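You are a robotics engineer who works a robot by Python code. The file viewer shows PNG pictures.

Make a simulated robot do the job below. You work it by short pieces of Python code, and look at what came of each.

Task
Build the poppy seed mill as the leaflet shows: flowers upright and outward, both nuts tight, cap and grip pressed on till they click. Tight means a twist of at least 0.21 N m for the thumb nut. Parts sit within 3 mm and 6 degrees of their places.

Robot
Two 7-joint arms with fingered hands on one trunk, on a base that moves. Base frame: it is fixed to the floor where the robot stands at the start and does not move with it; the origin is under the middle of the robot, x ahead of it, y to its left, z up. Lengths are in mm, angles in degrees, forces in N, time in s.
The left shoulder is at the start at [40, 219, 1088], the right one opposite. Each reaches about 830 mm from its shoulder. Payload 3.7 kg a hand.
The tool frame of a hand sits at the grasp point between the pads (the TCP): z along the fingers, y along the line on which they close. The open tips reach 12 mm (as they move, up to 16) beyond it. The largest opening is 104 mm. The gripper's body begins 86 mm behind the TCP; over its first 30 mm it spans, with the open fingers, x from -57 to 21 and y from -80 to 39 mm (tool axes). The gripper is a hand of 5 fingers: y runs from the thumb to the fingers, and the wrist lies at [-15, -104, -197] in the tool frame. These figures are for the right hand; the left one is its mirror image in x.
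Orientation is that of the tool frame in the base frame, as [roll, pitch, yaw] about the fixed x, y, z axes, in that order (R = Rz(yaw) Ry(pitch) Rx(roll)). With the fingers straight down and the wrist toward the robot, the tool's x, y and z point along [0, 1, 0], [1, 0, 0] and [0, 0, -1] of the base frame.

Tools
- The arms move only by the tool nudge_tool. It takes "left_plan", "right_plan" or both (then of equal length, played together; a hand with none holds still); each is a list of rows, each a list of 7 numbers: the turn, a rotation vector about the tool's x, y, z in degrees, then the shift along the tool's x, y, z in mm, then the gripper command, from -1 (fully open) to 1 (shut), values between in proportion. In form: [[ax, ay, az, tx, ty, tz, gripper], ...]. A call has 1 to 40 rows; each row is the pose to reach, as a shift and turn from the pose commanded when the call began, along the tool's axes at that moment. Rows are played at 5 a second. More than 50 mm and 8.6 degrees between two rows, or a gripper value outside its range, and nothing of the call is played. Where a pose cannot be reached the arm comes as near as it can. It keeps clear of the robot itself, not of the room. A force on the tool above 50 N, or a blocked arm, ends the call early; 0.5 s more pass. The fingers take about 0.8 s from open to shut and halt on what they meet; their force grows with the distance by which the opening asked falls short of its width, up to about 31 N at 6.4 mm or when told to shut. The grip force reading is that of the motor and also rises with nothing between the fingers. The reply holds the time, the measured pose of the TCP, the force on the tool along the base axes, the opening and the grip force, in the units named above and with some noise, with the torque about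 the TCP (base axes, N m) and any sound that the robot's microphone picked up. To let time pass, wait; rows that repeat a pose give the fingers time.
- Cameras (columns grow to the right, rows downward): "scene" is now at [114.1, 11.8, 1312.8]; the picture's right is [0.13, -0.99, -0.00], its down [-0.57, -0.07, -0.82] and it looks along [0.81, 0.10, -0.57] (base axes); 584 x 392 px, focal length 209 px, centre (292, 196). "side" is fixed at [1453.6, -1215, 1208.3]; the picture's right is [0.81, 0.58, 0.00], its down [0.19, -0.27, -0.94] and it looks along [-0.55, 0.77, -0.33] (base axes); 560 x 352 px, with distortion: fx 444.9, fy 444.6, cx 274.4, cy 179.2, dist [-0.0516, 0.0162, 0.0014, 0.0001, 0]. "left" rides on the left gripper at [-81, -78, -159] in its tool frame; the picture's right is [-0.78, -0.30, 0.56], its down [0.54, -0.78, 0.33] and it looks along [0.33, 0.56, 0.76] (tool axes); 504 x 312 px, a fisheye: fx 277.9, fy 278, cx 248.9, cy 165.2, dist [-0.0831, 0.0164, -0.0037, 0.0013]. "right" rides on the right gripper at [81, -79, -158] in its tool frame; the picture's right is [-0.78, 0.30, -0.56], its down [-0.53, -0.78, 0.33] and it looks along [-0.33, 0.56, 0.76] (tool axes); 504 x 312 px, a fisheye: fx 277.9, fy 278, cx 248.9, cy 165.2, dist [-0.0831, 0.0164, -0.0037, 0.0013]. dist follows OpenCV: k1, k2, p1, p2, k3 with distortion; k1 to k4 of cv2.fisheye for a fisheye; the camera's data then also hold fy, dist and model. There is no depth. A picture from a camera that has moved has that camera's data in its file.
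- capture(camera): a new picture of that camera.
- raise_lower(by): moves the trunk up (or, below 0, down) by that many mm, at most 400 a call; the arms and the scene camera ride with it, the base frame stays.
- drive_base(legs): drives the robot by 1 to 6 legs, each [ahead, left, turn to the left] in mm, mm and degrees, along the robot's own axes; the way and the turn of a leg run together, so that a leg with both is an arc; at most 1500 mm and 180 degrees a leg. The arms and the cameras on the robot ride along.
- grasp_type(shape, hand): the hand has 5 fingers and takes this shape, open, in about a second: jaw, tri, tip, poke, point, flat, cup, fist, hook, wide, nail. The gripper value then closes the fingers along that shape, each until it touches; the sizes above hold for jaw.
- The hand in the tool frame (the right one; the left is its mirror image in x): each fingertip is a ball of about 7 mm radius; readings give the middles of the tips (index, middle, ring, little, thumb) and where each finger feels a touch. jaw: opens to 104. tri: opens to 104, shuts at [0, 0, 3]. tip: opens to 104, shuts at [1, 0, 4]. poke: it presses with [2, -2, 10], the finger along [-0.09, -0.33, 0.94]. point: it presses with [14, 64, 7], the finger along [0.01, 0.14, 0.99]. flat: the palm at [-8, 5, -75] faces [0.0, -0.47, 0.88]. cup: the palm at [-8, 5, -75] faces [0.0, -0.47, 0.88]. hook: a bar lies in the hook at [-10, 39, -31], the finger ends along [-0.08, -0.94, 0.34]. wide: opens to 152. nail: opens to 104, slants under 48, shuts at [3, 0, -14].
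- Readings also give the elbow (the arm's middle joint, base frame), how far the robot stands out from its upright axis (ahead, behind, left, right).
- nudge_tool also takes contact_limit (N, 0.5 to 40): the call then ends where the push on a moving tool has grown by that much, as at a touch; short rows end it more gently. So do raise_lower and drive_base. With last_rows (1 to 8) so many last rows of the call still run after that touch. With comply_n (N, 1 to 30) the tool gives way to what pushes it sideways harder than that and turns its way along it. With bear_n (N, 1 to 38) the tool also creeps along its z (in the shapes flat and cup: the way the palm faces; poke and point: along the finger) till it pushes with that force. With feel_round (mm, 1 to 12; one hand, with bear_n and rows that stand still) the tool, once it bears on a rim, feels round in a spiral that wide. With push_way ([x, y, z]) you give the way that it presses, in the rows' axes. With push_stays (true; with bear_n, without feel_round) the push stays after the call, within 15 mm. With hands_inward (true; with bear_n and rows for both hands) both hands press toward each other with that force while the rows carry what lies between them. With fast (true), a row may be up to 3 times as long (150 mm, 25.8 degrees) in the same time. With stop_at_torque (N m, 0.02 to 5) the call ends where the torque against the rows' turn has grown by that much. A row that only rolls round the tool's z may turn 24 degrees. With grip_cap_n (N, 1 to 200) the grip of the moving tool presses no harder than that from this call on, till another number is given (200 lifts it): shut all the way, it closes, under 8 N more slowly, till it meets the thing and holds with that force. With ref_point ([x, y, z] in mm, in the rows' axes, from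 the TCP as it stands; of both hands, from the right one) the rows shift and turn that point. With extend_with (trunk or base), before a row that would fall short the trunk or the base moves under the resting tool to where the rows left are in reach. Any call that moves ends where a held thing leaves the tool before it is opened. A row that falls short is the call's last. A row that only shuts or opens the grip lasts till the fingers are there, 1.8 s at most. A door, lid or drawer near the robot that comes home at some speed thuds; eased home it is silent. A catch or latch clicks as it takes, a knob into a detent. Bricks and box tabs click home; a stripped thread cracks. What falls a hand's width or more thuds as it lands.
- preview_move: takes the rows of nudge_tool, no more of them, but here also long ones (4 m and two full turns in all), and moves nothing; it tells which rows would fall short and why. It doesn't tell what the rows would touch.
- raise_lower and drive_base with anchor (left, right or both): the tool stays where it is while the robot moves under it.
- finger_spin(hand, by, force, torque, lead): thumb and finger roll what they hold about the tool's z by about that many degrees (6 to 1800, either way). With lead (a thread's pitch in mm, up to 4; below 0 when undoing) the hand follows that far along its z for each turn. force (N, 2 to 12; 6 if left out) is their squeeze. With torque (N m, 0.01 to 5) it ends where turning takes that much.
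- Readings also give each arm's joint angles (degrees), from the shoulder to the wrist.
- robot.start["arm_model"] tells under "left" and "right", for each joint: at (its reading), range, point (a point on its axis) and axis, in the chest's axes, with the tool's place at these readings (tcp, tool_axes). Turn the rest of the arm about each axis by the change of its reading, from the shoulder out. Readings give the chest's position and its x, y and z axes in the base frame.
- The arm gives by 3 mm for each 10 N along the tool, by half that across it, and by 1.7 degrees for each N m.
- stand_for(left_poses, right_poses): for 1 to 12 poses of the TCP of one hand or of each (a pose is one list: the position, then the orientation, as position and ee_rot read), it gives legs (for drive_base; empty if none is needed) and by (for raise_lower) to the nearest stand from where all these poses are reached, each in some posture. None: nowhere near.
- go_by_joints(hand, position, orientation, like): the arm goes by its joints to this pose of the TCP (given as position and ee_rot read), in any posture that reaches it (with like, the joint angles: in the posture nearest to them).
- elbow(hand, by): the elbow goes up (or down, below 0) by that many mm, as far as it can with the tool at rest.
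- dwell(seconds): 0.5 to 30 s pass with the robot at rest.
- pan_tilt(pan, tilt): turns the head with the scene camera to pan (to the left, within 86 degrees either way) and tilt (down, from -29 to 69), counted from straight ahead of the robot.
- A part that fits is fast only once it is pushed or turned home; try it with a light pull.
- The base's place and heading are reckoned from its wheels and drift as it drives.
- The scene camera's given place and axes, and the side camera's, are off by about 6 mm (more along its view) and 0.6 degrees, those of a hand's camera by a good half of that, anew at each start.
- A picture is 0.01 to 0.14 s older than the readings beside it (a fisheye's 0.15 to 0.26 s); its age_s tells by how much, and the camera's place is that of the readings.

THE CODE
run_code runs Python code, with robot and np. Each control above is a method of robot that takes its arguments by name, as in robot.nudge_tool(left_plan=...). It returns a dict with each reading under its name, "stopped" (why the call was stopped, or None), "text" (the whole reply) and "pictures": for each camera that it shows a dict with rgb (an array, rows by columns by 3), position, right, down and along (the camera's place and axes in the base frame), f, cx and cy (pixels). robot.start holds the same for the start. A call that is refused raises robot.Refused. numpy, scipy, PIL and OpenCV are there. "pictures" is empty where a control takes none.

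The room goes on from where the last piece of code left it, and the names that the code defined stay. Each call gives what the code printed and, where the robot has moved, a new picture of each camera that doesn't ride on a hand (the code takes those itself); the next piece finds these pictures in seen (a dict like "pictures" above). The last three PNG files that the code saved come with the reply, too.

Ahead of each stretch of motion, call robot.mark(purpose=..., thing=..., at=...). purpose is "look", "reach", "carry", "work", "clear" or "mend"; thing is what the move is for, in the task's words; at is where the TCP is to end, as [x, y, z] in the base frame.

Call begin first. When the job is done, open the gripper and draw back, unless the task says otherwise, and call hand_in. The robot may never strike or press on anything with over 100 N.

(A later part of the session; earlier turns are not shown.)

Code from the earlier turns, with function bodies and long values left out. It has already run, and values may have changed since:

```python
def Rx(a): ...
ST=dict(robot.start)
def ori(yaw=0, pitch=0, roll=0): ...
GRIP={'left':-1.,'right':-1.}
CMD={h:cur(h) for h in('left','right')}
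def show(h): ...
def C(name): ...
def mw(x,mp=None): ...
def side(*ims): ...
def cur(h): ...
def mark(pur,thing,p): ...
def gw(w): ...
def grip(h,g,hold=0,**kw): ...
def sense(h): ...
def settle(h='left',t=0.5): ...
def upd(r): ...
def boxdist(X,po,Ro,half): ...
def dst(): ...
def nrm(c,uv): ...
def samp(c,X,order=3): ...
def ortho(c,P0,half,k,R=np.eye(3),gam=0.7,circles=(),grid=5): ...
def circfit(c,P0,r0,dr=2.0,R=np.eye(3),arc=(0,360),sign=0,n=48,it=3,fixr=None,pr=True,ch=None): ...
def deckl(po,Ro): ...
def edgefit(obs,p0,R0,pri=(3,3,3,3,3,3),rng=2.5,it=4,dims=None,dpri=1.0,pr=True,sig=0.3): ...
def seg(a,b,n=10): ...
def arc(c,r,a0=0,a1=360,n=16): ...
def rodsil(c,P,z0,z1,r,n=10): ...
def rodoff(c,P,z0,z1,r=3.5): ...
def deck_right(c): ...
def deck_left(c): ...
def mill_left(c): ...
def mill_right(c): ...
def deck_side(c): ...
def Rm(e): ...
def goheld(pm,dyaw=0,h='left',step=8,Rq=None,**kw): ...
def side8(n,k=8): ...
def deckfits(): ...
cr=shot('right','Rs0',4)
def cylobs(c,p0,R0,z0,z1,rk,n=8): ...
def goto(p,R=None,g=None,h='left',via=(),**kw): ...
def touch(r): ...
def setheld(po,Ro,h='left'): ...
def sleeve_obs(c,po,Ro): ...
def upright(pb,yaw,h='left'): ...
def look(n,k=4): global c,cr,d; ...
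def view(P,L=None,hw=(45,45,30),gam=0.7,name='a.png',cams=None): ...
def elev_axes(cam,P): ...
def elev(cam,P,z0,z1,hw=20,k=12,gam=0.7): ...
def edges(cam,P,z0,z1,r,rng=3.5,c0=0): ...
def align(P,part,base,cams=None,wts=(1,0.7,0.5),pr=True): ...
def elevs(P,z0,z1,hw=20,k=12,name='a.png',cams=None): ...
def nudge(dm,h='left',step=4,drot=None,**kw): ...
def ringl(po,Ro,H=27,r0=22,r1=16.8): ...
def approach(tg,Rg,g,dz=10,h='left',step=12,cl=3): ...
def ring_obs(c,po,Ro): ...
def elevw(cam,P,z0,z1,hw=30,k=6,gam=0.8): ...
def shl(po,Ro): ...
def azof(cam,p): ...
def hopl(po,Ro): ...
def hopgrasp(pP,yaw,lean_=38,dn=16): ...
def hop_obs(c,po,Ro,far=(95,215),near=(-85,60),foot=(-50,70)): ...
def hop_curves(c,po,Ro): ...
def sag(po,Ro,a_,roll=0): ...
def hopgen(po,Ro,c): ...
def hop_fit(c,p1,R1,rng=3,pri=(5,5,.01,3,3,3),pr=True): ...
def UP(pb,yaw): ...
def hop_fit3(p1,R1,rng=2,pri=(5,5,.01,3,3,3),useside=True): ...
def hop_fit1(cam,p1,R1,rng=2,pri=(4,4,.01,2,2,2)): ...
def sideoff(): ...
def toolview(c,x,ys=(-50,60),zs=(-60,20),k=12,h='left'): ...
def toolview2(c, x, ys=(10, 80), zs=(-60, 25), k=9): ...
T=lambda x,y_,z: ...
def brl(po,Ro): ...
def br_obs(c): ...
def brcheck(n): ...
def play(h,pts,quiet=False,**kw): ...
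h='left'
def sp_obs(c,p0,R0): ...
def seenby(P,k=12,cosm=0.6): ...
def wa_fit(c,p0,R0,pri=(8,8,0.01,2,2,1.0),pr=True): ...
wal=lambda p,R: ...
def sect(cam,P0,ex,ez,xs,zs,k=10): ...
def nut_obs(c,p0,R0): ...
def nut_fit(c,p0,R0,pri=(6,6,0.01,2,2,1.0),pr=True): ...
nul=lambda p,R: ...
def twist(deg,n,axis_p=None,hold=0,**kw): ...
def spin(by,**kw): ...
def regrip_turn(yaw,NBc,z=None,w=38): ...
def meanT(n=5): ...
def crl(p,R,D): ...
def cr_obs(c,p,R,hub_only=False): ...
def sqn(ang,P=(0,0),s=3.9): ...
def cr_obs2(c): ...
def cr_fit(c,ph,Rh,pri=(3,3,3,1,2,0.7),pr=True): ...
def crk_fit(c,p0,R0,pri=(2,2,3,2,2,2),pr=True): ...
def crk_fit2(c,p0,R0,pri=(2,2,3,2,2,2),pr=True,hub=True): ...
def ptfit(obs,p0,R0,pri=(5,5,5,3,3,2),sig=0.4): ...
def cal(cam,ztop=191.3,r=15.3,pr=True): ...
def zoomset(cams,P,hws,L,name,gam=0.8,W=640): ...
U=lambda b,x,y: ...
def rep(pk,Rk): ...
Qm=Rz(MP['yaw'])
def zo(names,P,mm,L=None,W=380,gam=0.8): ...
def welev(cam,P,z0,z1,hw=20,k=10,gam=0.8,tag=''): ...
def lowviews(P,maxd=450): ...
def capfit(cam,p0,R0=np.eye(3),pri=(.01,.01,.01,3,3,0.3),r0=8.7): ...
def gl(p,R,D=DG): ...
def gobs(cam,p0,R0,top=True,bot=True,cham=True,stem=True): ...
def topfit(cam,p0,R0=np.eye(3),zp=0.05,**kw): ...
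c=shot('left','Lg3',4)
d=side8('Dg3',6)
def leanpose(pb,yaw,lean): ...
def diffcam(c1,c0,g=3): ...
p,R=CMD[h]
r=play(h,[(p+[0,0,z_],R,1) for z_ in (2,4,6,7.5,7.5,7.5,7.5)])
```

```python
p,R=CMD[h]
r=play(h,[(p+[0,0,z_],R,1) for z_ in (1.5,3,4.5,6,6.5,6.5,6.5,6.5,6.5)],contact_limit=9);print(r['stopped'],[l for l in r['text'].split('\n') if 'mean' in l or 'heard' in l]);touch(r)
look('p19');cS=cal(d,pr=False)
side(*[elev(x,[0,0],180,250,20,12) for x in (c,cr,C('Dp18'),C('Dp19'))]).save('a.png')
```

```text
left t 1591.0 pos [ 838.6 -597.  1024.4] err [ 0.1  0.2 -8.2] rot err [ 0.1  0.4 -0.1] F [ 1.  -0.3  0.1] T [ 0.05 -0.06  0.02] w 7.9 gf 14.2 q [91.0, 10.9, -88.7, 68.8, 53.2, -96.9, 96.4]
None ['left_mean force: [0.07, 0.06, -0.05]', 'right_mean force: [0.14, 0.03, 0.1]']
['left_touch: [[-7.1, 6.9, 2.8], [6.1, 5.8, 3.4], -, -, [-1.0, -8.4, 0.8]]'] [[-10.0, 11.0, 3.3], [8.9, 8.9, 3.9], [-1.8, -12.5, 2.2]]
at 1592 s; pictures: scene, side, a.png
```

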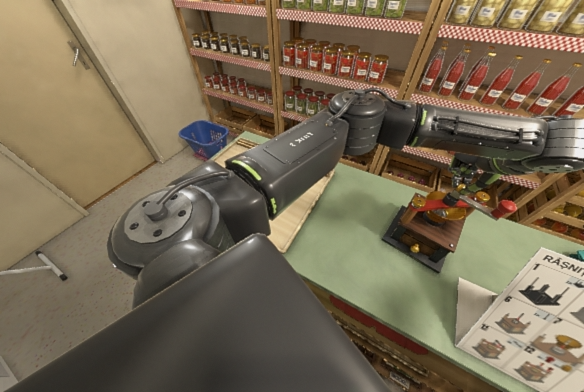

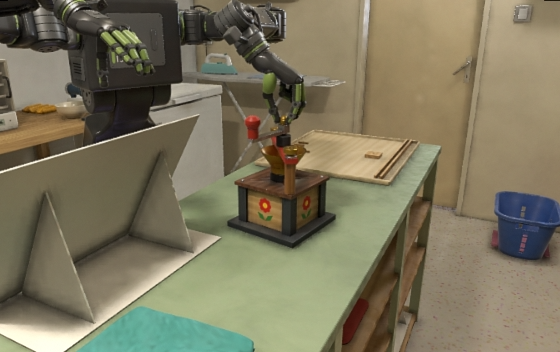

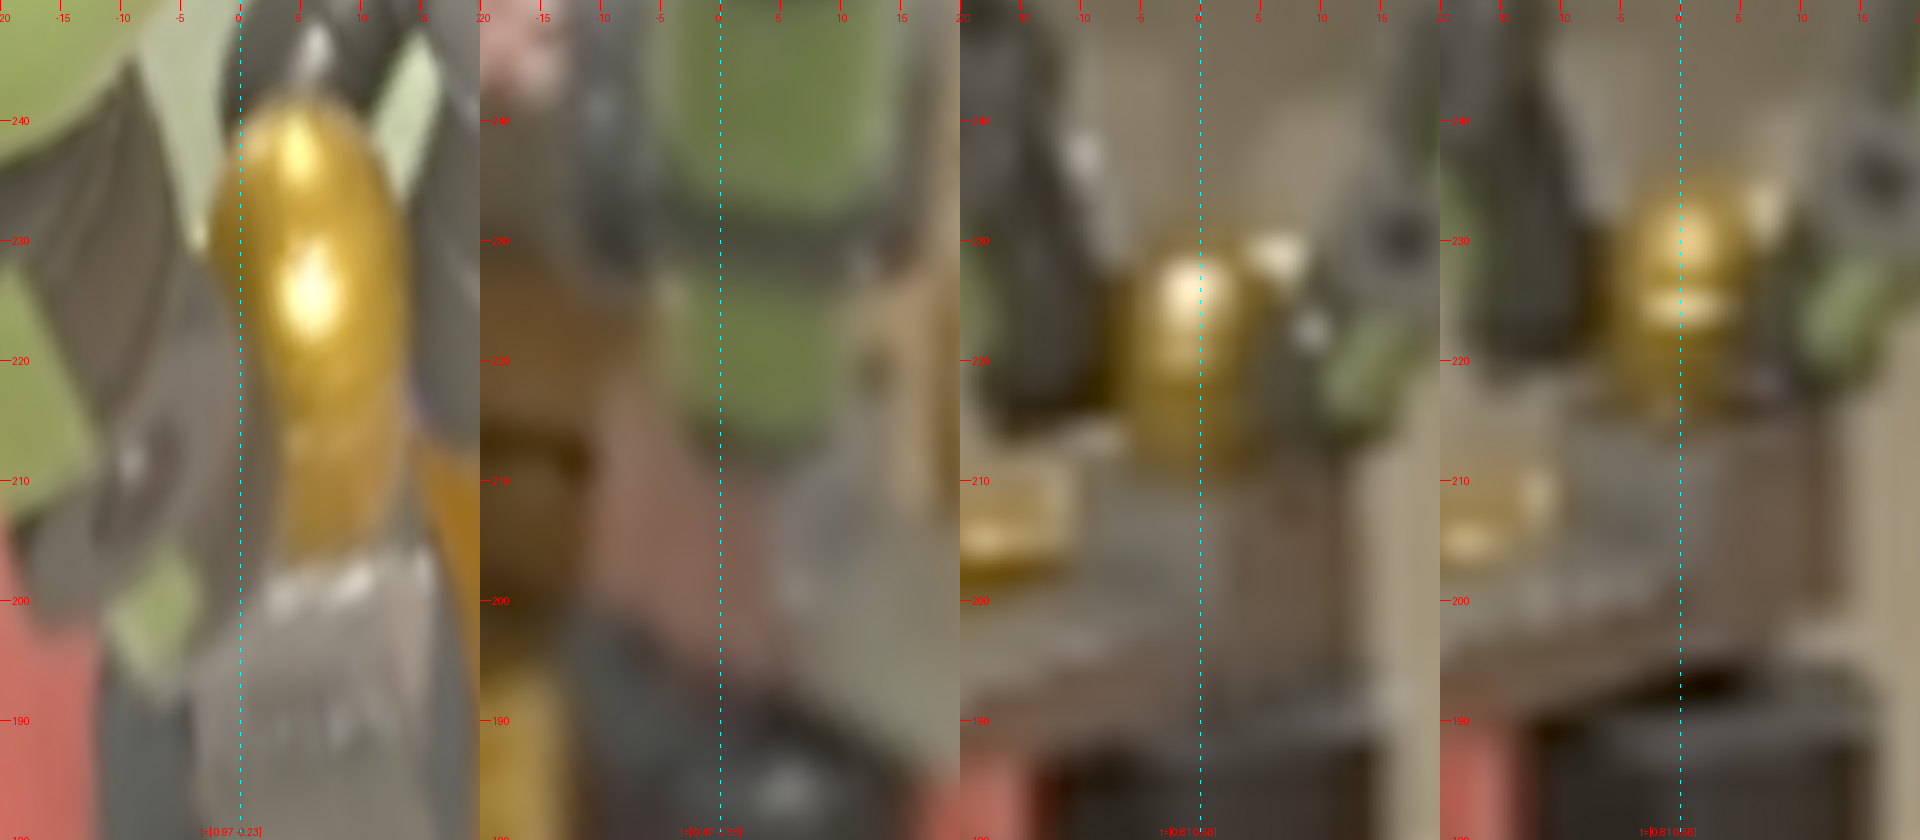

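```python
r=settle(h,1.0);print([l for l in r['text'].split('\n') if 'force' in l or 'heard' in l or 'touch' in l]);show(h)
im,b_=zo(['Rp17','Rp18','Rp19'],mw([0,0,160]),75,W=640);im.save('a.png')
im,b_=zo(['Lp17','Lp18','Lp19'],mw([0,0,125]),45,W=640);im.save('b.png')
im,b_=zo(['Dp17','Dp18','Dp19'],mw([0,-30,185]),85,W=640);im.save('c.png')
```

```text
['left_wrist_force: [0.6, 0.2, 1.0]', 'left_mean force: [0.07, -0.23, 0.23]', 'left_gripper_force: 13.7', 'left_touch: [[-7.0, 7.2, 2.9], [6.1, 6.2, 5.1], -, -, [0.4, -7.8, 0.9]]', 'right_wrist_force: [0.0, 0.3, 0.3]', 'right_mean force: [0.34, 0.11, -0.09]', 'right_gripper_force: 0.1']
left t 1595.2 pos [ 838.7 -597.  1024.3] err [ 0.2  0.2 -8.2] rot err [ 0.1  0.4 -0.1] F [0.6 0.1 1. ] T [ 0.02 -0.06  0.03] w 8.4 gf 13.7 q [91.0, 10.9, -88.7, 68.8, 53.2, -96.9, 96.3]
at 1595 s; pictures: scene, side, a.png, b.png, c.png
```

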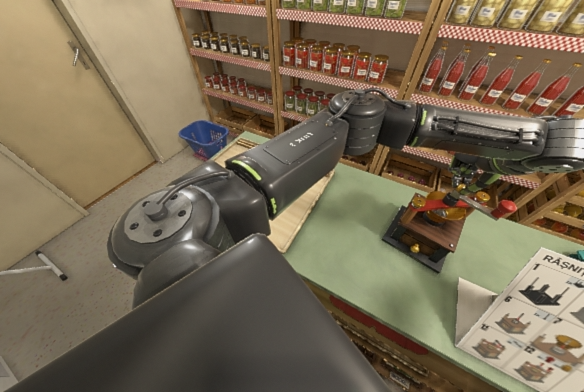

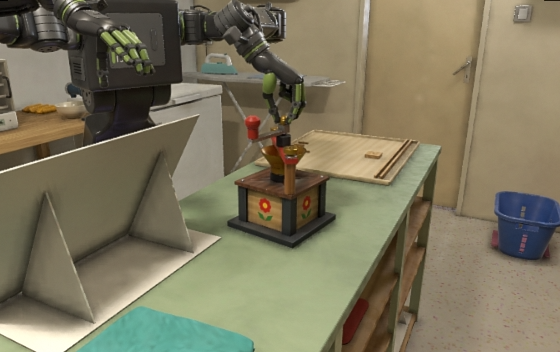

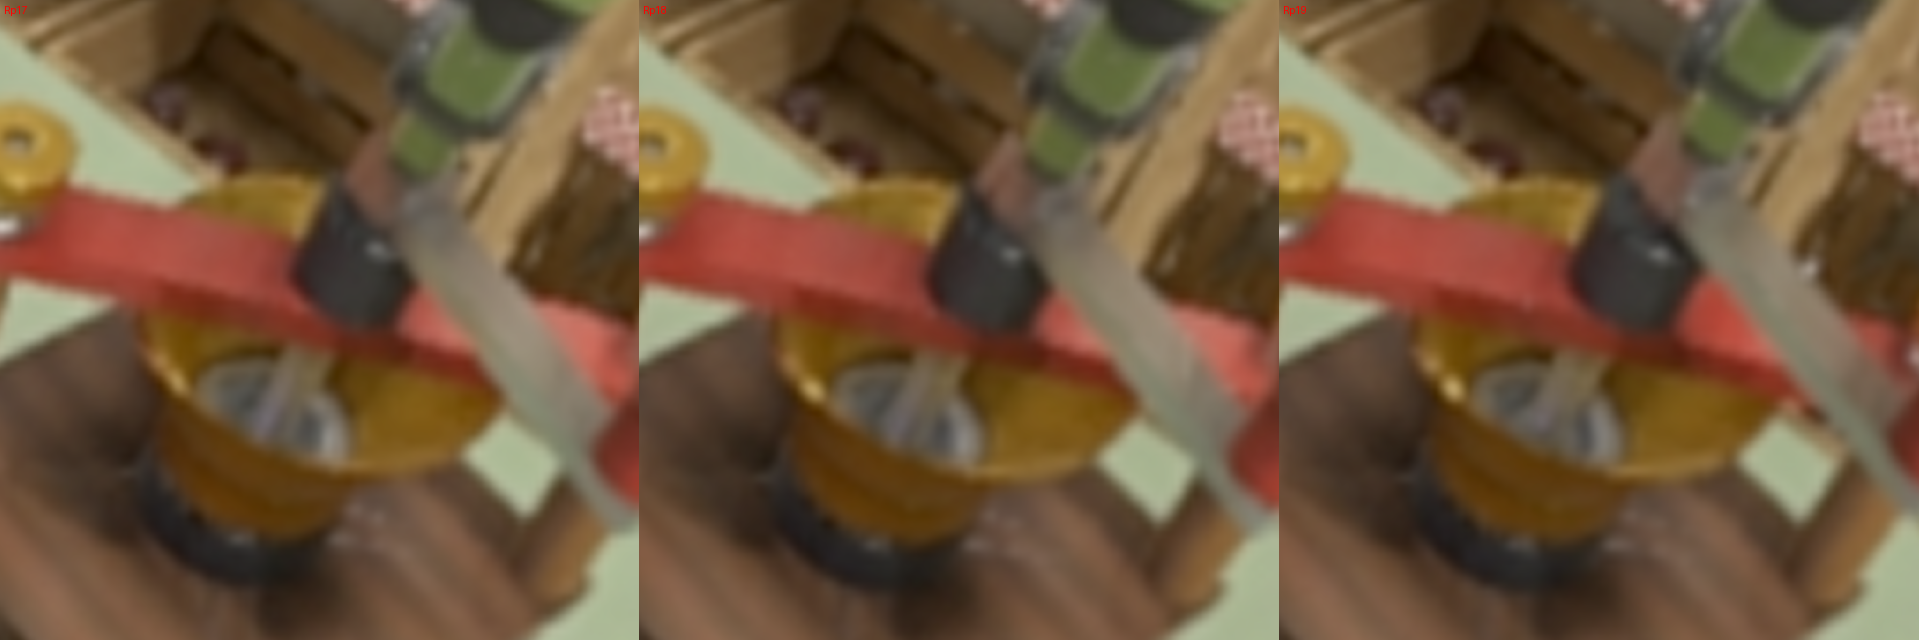

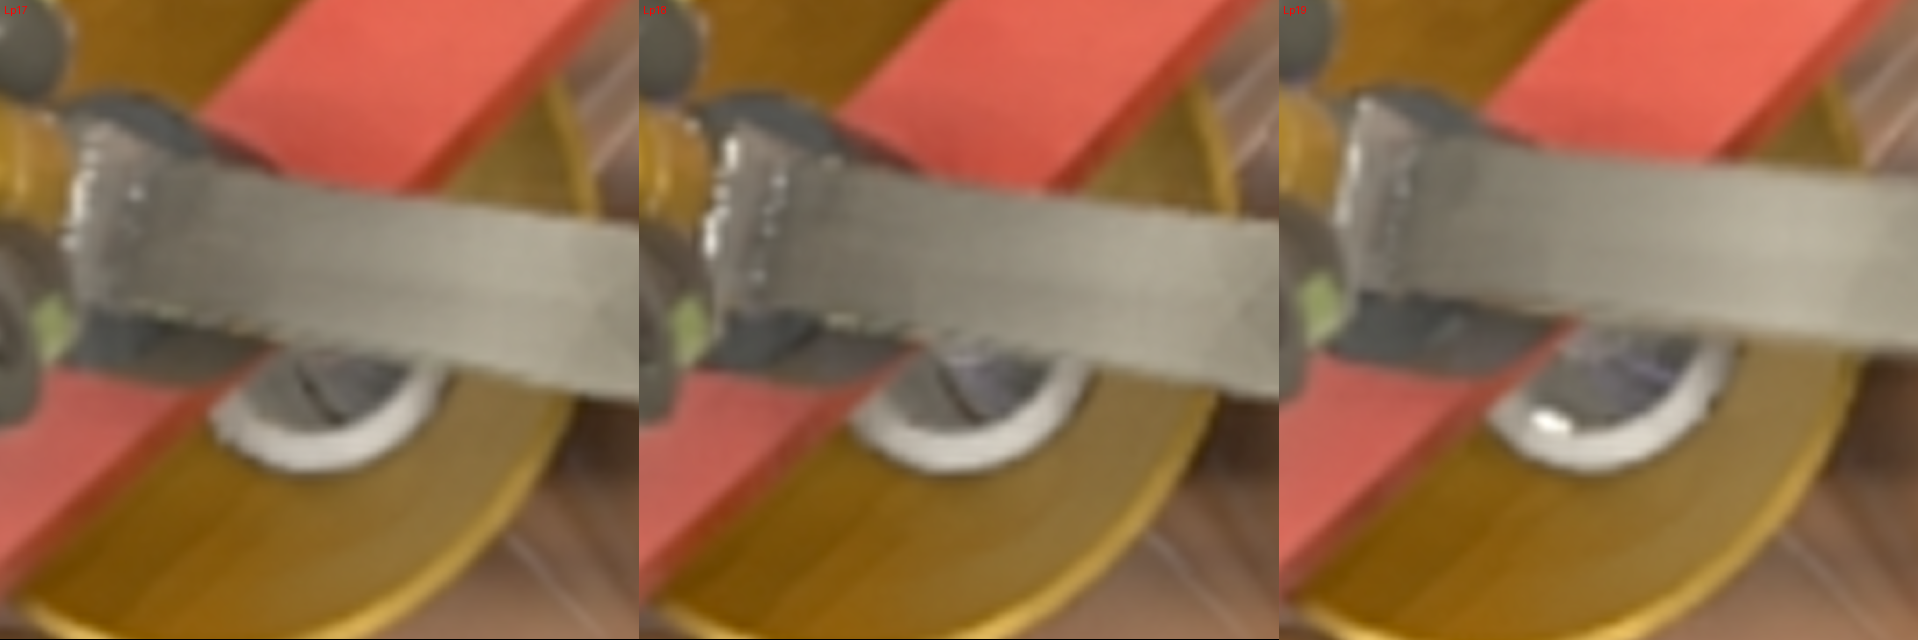

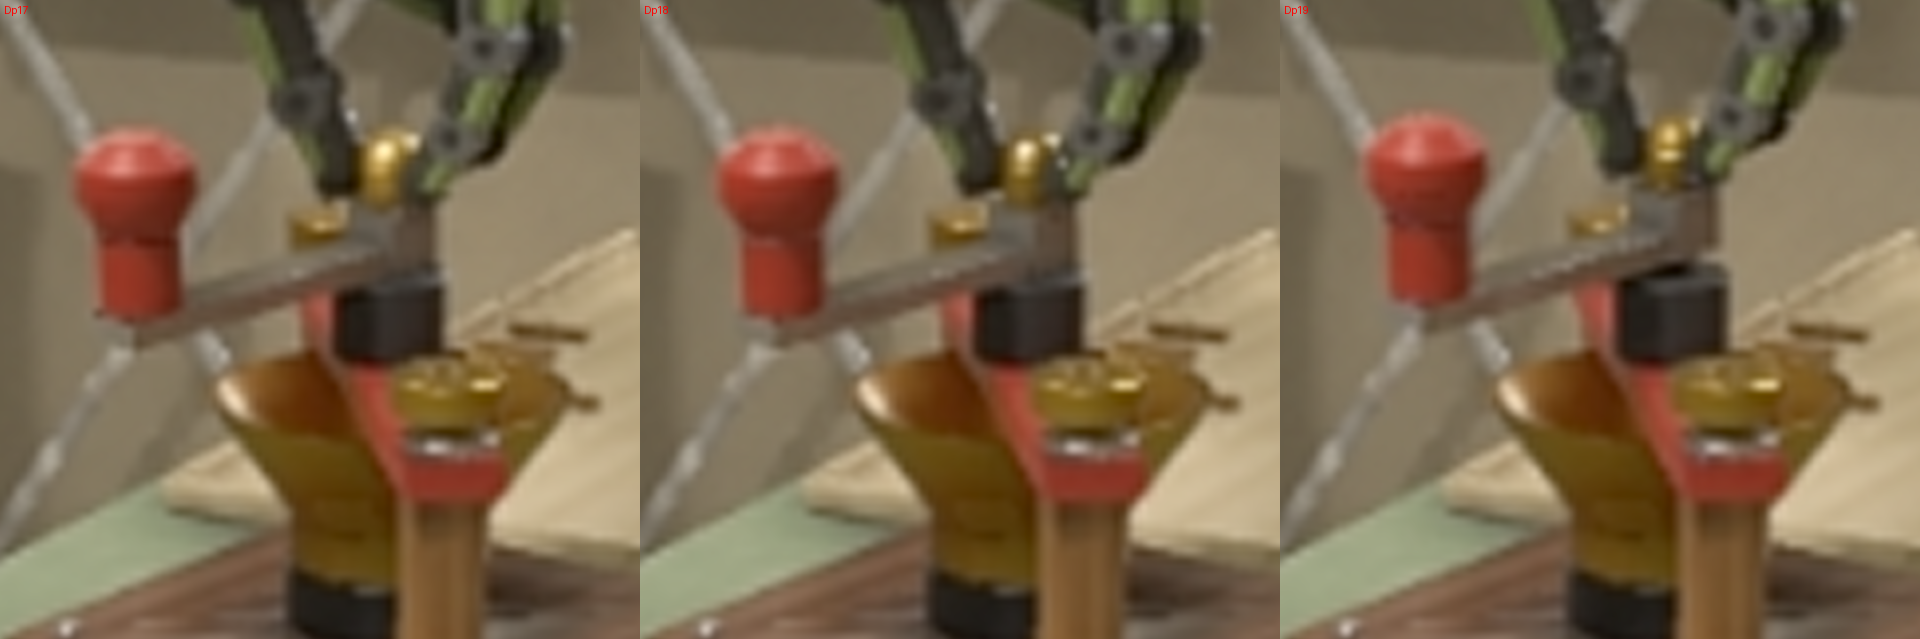

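```python
p,R=CMD[h]
r=play(h,[(p+Qm@[-0.6*min(z_/3,1),0,-z_],R,1) for z_ in (1.5,3,4.5,6,6.5,6.5,6.5,6.5)],contact_limit=5);print(r['stopped'],[l for l in r['text'].split('\n') if 'mean' in l or 'heard' in l]);touch(r)
look('p20');cS=cal(d,pr=False)
side(*[elev(x,[0,0],180,250,20,12) for x in (C('Dp16'),C('Dp18'),C('Dp19'),C('Dp20'))]).save('a.png')
im,b_=zo(['Lp18','Lp19','Lp20'],mw([0,0,125]),45,W=640);im.save('b.png')
```

```text
left t 1599.2 pos [ 835.4 -597.  1019.1] err [-2.5  0.1 -6.9] rot err [ 0.   0.4 -0.2] F [0.2 0.2 2. ] T [ 0.03 -0.1  -0.01] w 8.8 gf 14.6 q [90.4, 11.0, -88.8, 69.2, 52.7, -96.7, 96.8]
None ['left_mean force: [-0.21, -0.33, 1.36]', 'right_mean force: [-0.43, 0.02, 0.03]']
['left_touch: [[-6.3, 7.2, 2.5], [6.3, 6.1, 4.7], -, -, [0.6, -7.5, 0.7]]'] [[-9.6, 9.9, 3.8], [9.5, 10.2, 3.3], [0.1, -13.3, 2.0]]
at 1600 s; pictures: scene, side, a.png, b.png
```

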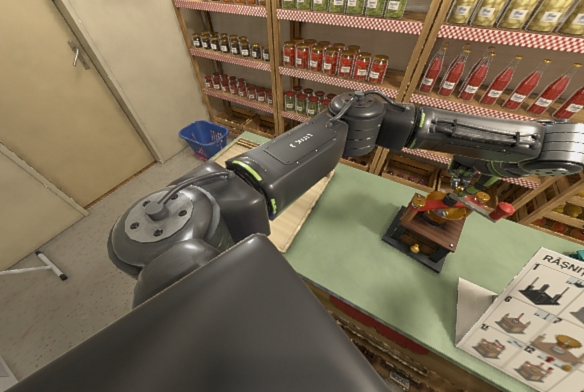

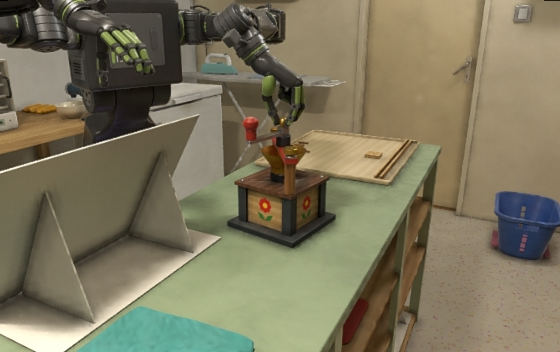

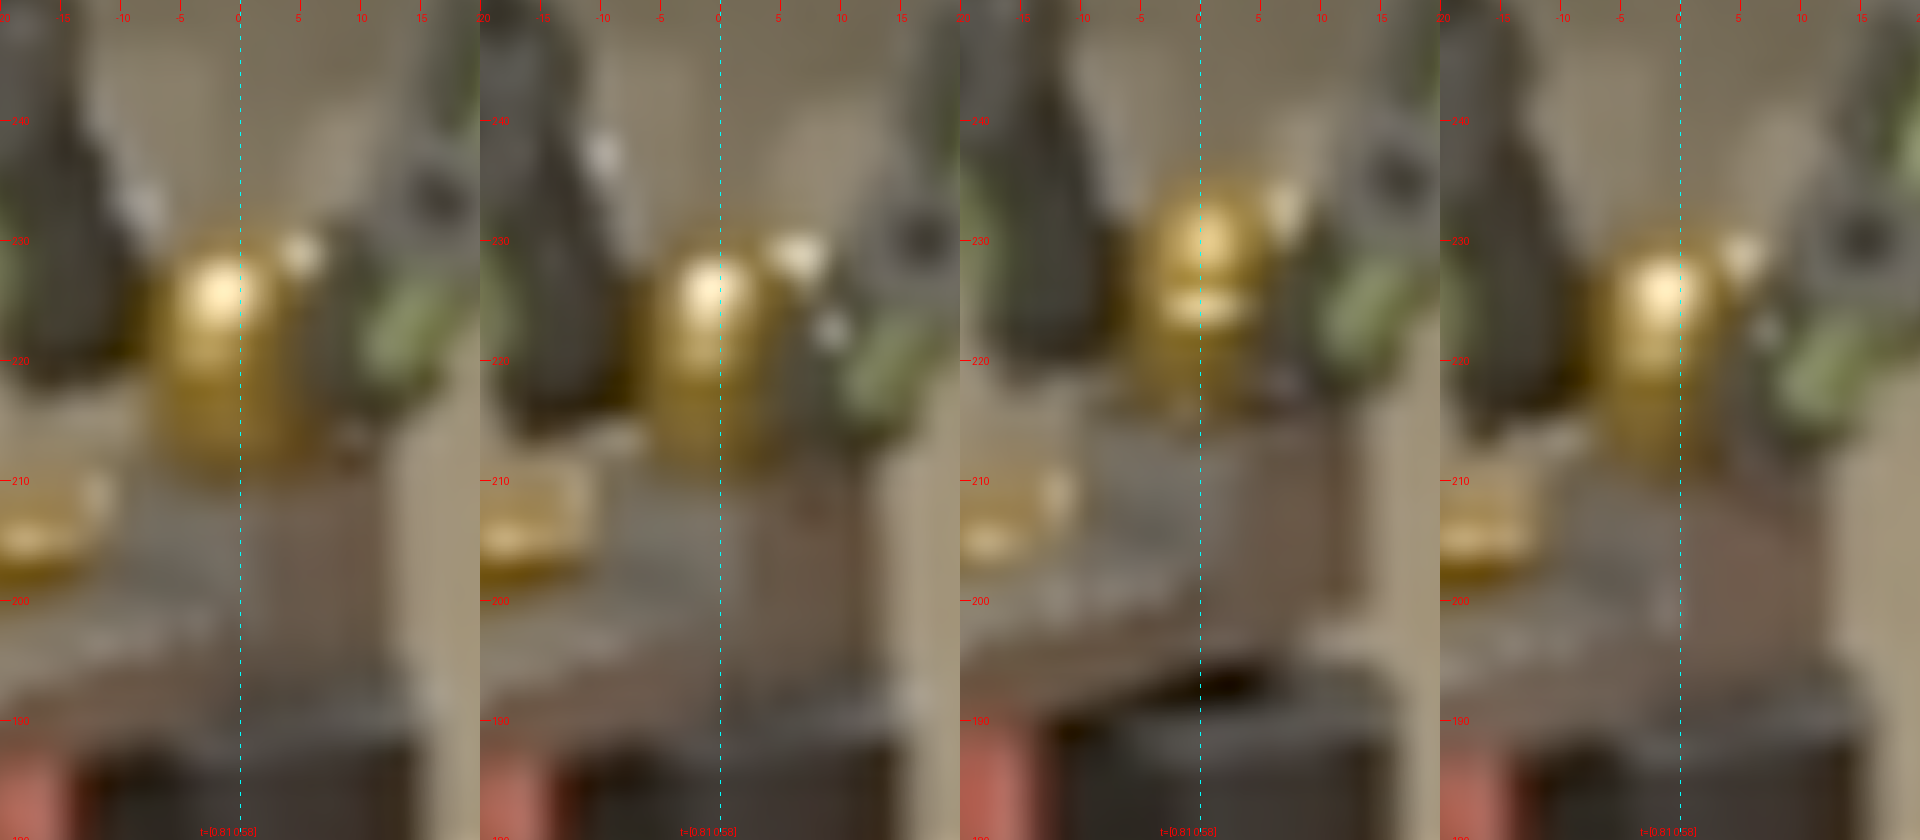

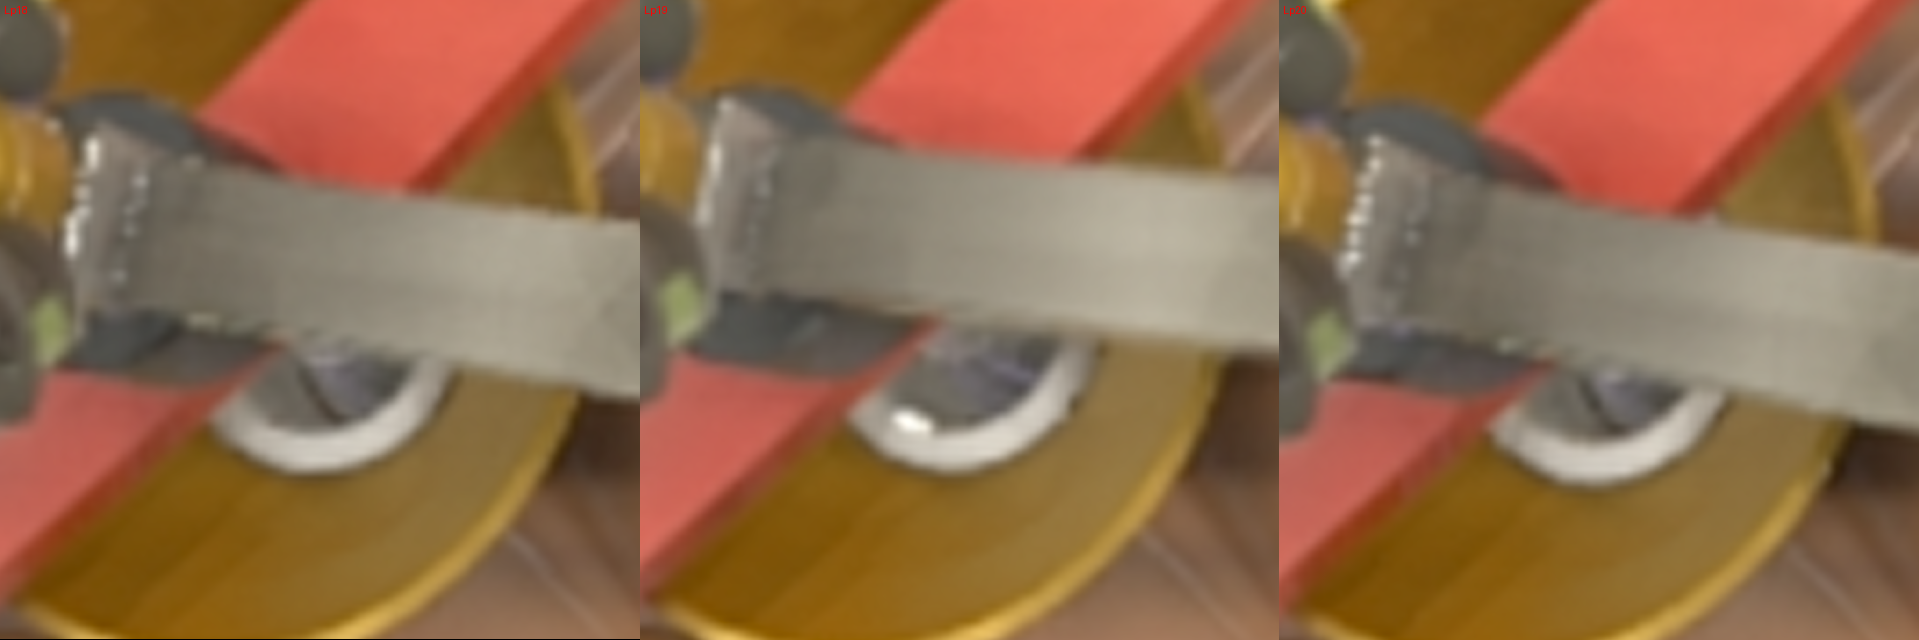

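```python
p,R=CMD[h]
r=play(h,[(p+[0,0,0.6],R,gw(24)),(p+Qm@[0.6,0,4.6],R,gw(24)),(p+Qm@[0.6,0,4.6],R,gw(24))]);touch(r)
r=grip(h,1,hold=2,grip_cap_n=10);touch(r)
look('p21')
side(*[elev(x,[0,0],180,250,20,12) for x in (c,cr,C('Dp16'),C('Dp21'))]).save('a.png')
```

```text
left t 1604.1 pos [ 838.5 -597.7 1022.9] err [ 0.1 -0.5 -7.7] rot err [-0.   0.6 -0.1] F [0.1 0.3 0.7] T [-0.   -0.02  0.  ] w 24.7 gf 0.1 q [90.8, 10.8, -88.5, 68.7, 53.0, -96.9, 96.3]
[] [[-8.8, 18.7, 4.2], [9.1, 19.0, 4.1], [1.3, -19.4, 2.3]]
left t 1606.5 pos [ 837.6 -597.4 1024.6] err [-0.9 -0.3 -6. ] rot err [-0.   0.4 -0.2] F [ 0.  -0.5  1.1] T [ 0.03  0.01 -0.03] w 9.8 gf 10.3 q [90.7, 10.8, -88.5, 68.7, 52.9, -96.9, 96.3]
['left_touch: [[-6.2, 6.4, 5.5], [5.2, 6.9, 5.2], -, -, [0.0, -9.9, 4.8]]'] [[-9.2, 9.2, 3.5], [9.1, 10.1, 4.2], [-0.1, -13.7, 3.2]]
at 1608 s; pictures: scene, side, a.png
```

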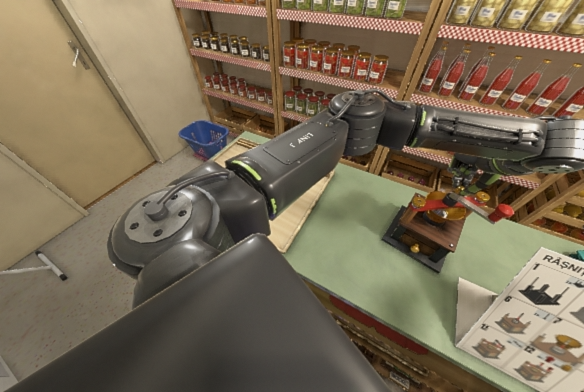

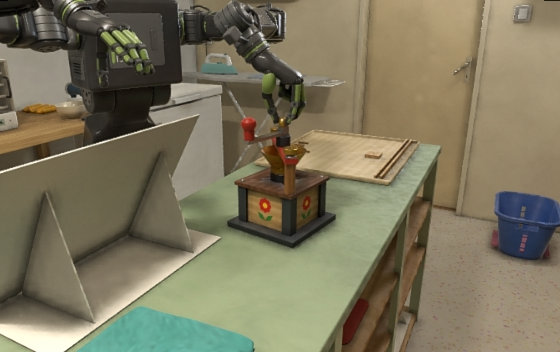

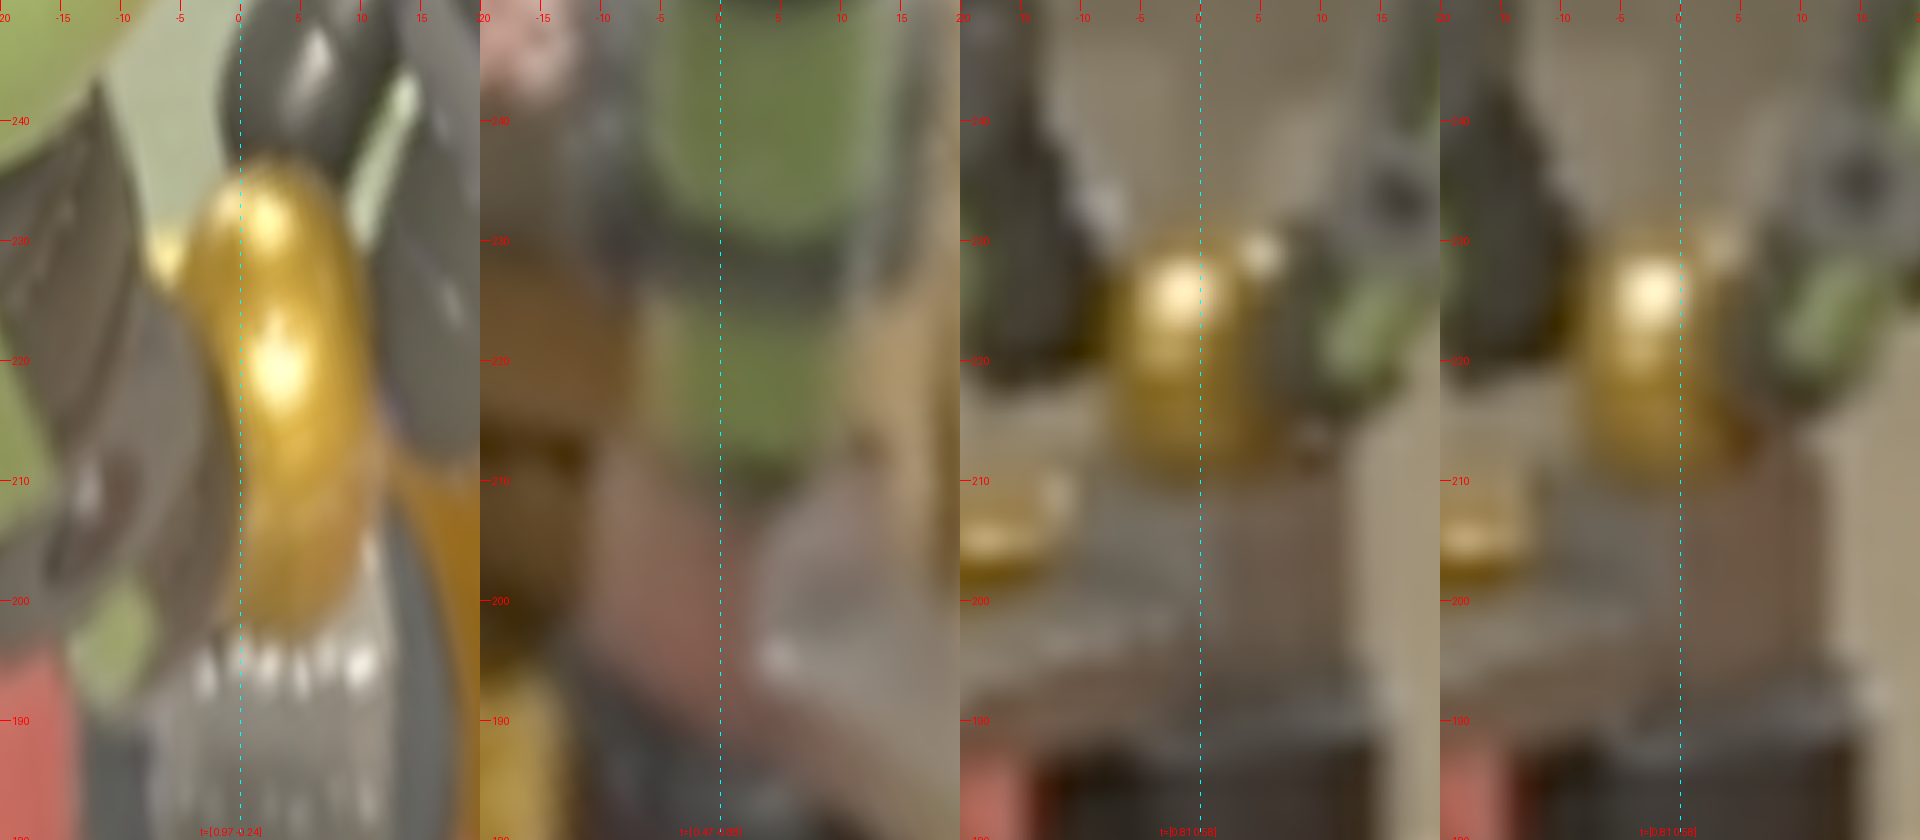

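```python
p,R=CMD[h]
r=play(h,[(p+[0,0,z_],R,1) for z_ in (1.2,2.4,3.4,4,4,4,4,4)],contact_limit=7);print(r['stopped'],[l for l in r['text'].split('\n') if 'mean' in l or 'heard' in l]);touch(r)
look('p22')
side(*[elev(x,[0,0],180,250,20,12) for x in (c,cr,C('Dp21'),C('Dp22'))]).save('a.png')
```

```text
left t 1611.5 pos [ 837.7 -596.6 1026.1] err [-0.8  0.6 -8.6] rot err [ 0.1  0.5 -0.2] F [-0.7 -0.6 -3.5] T [-0.02 -0.01 -0.04] w 8.8 gf 9.5 q [90.8, 11.0, -88.3, 69.0, 53.0, -97.1, 96.2]
None ['left_mean force: [0.08, -0.23, -3.16]', 'right_mean force: [0.0, -0.1, 0.08]']
['left_touch: [[-5.8, 6.5, 4.9], [6.0, 6.5, 5.0], -, -, [-0.4, -7.9, 3.9]]'] [[-8.8, 10.5, 4.4], [8.0, 9.9, 4.2], [-1.2, -14.4, 2.6]]
at 1613 s; pictures: scene, side, a.png
```

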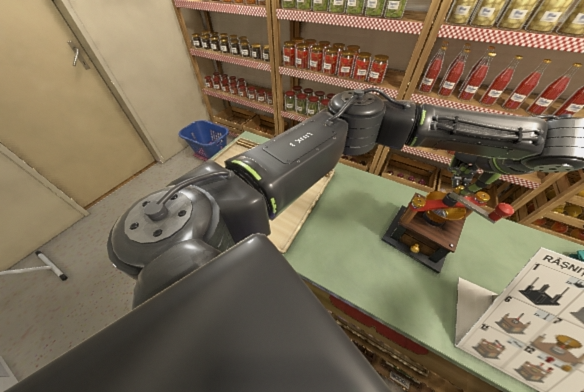

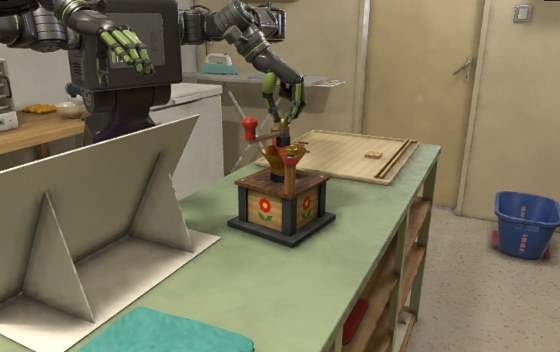

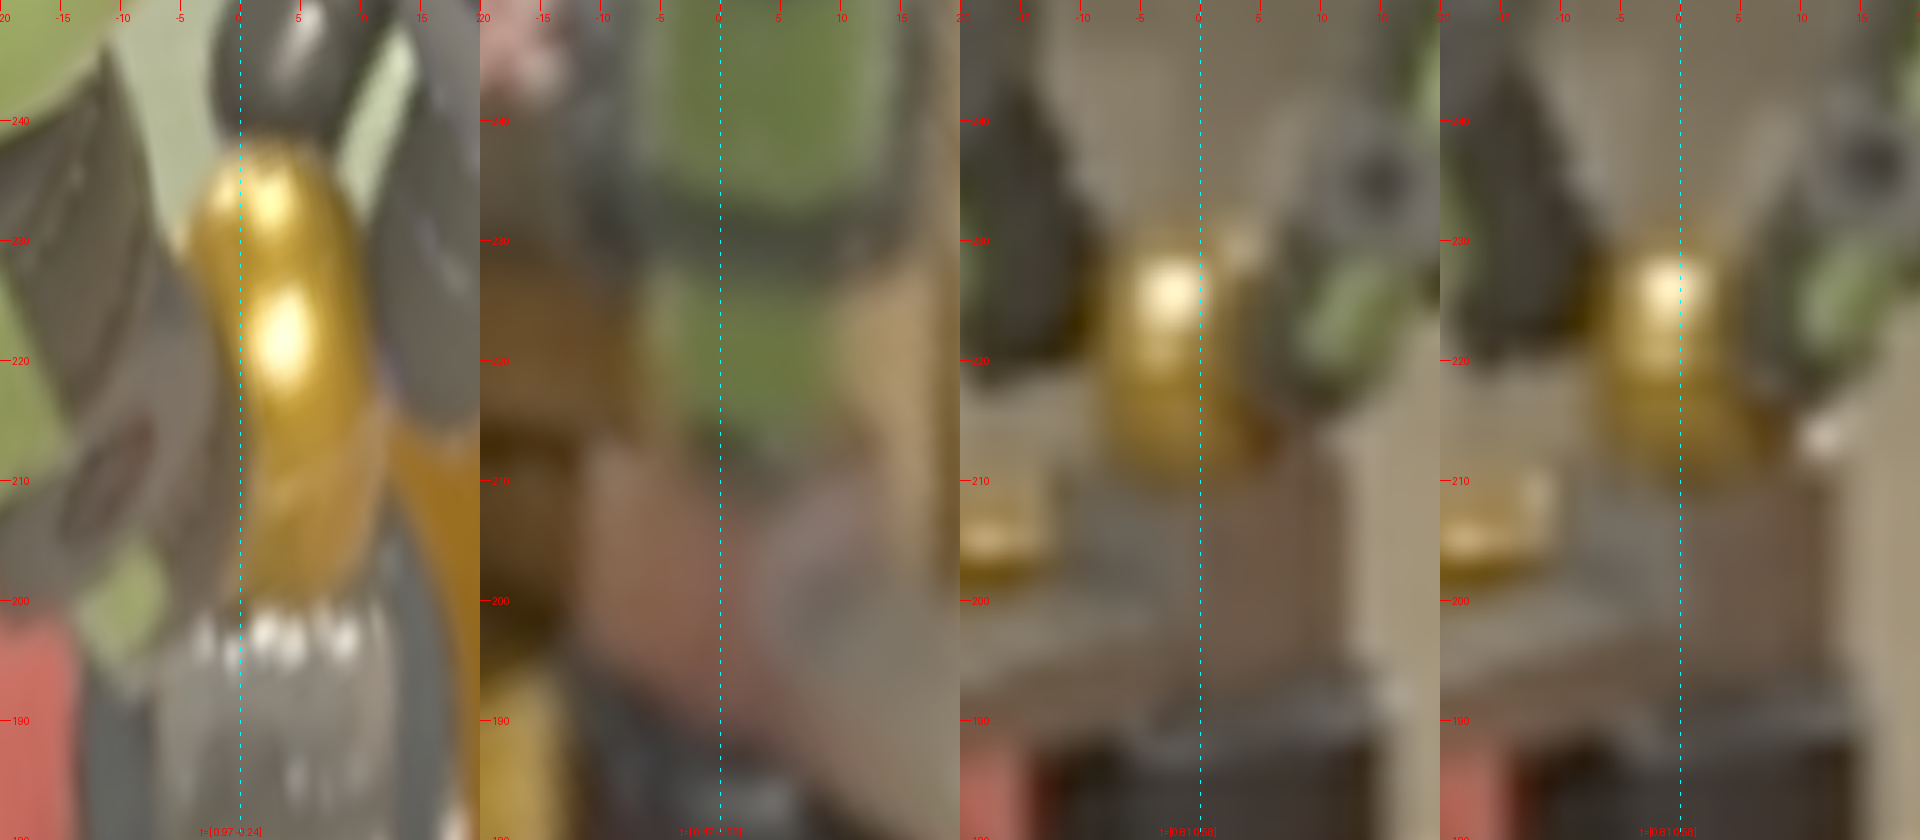

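```python
p,R=CMD[h];pm_=cur(h)[0];mark('clear','cap',pm_+[0,0,36])
r=play(h,[(p+[0,0,-2],R,1),(p+[0,0,-4],R,1),(p+[0,0,-4],R,gw(26)),(p+[0,0,0],R,gw(36))],quiet=True);touch(r)
GP=mw([-13,-88.5,197.5]);mark('mend','grip',GP+[0,0,36])
r=goto(np.r_[GP[:2],1066.],ori(-19),gw(80),via=[(pm_+[0,0,32],ori(16),gw(46)),(np.array([822,-640,1066.]),ori(-2),gw(64))],step=20,astep=7)
upd(robot.grasp_type(shape='tip',hand='left'));GRIP[h]=-1;sense(h);show(h);print(ST['left_fingertips'])
look('g12');cS=cal(d,pr=False)
Rl=Qm@Rx(2.0)
bs=zoomset([c,cr,cS],GP+[0,0,22],[50,34,22],gl(GP,Rl),'b.png')
```

```text
[] [[-8.8, 24.4, 3.6], [7.6, 24.7, 3.0], [0.7, -25.8, 2.9]]
left t 1616.7 pos [ 804.6 -679.1 1067. ] err [-0.4  1.4 -7.1] rot err [-0.   0.6 -0.2] F [-0.5 -0.5  0.5] T [ 0.02 -0.01 -0.02] w 80.4 gf 0.0 q [93.5, 8.4, -84.1, 69.5, 57.5, -81.1, 65.9]
left t 1617.7 pos [ 804.8 -679.2 1067.2] err [-0.2  1.3 -7. ] rot err [-0.   0.6 -0.1] F [-0.3 -0.7 -0.7] T [ 0.03 -0.    0.04] w 99.2 gf 0.2 q [93.5, 8.4, -84.2, 69.5, 57.4, -81.1, 66.0]
[[0.2, 59.0, 2.8], [8.8, -3.3, -45.4], [24.7, -7.6, -56.2], [36.4, -7.3, -61.9], [0.2, -58.6, 2.1]]
at 1619 s; pictures: scene, side, b.png
```

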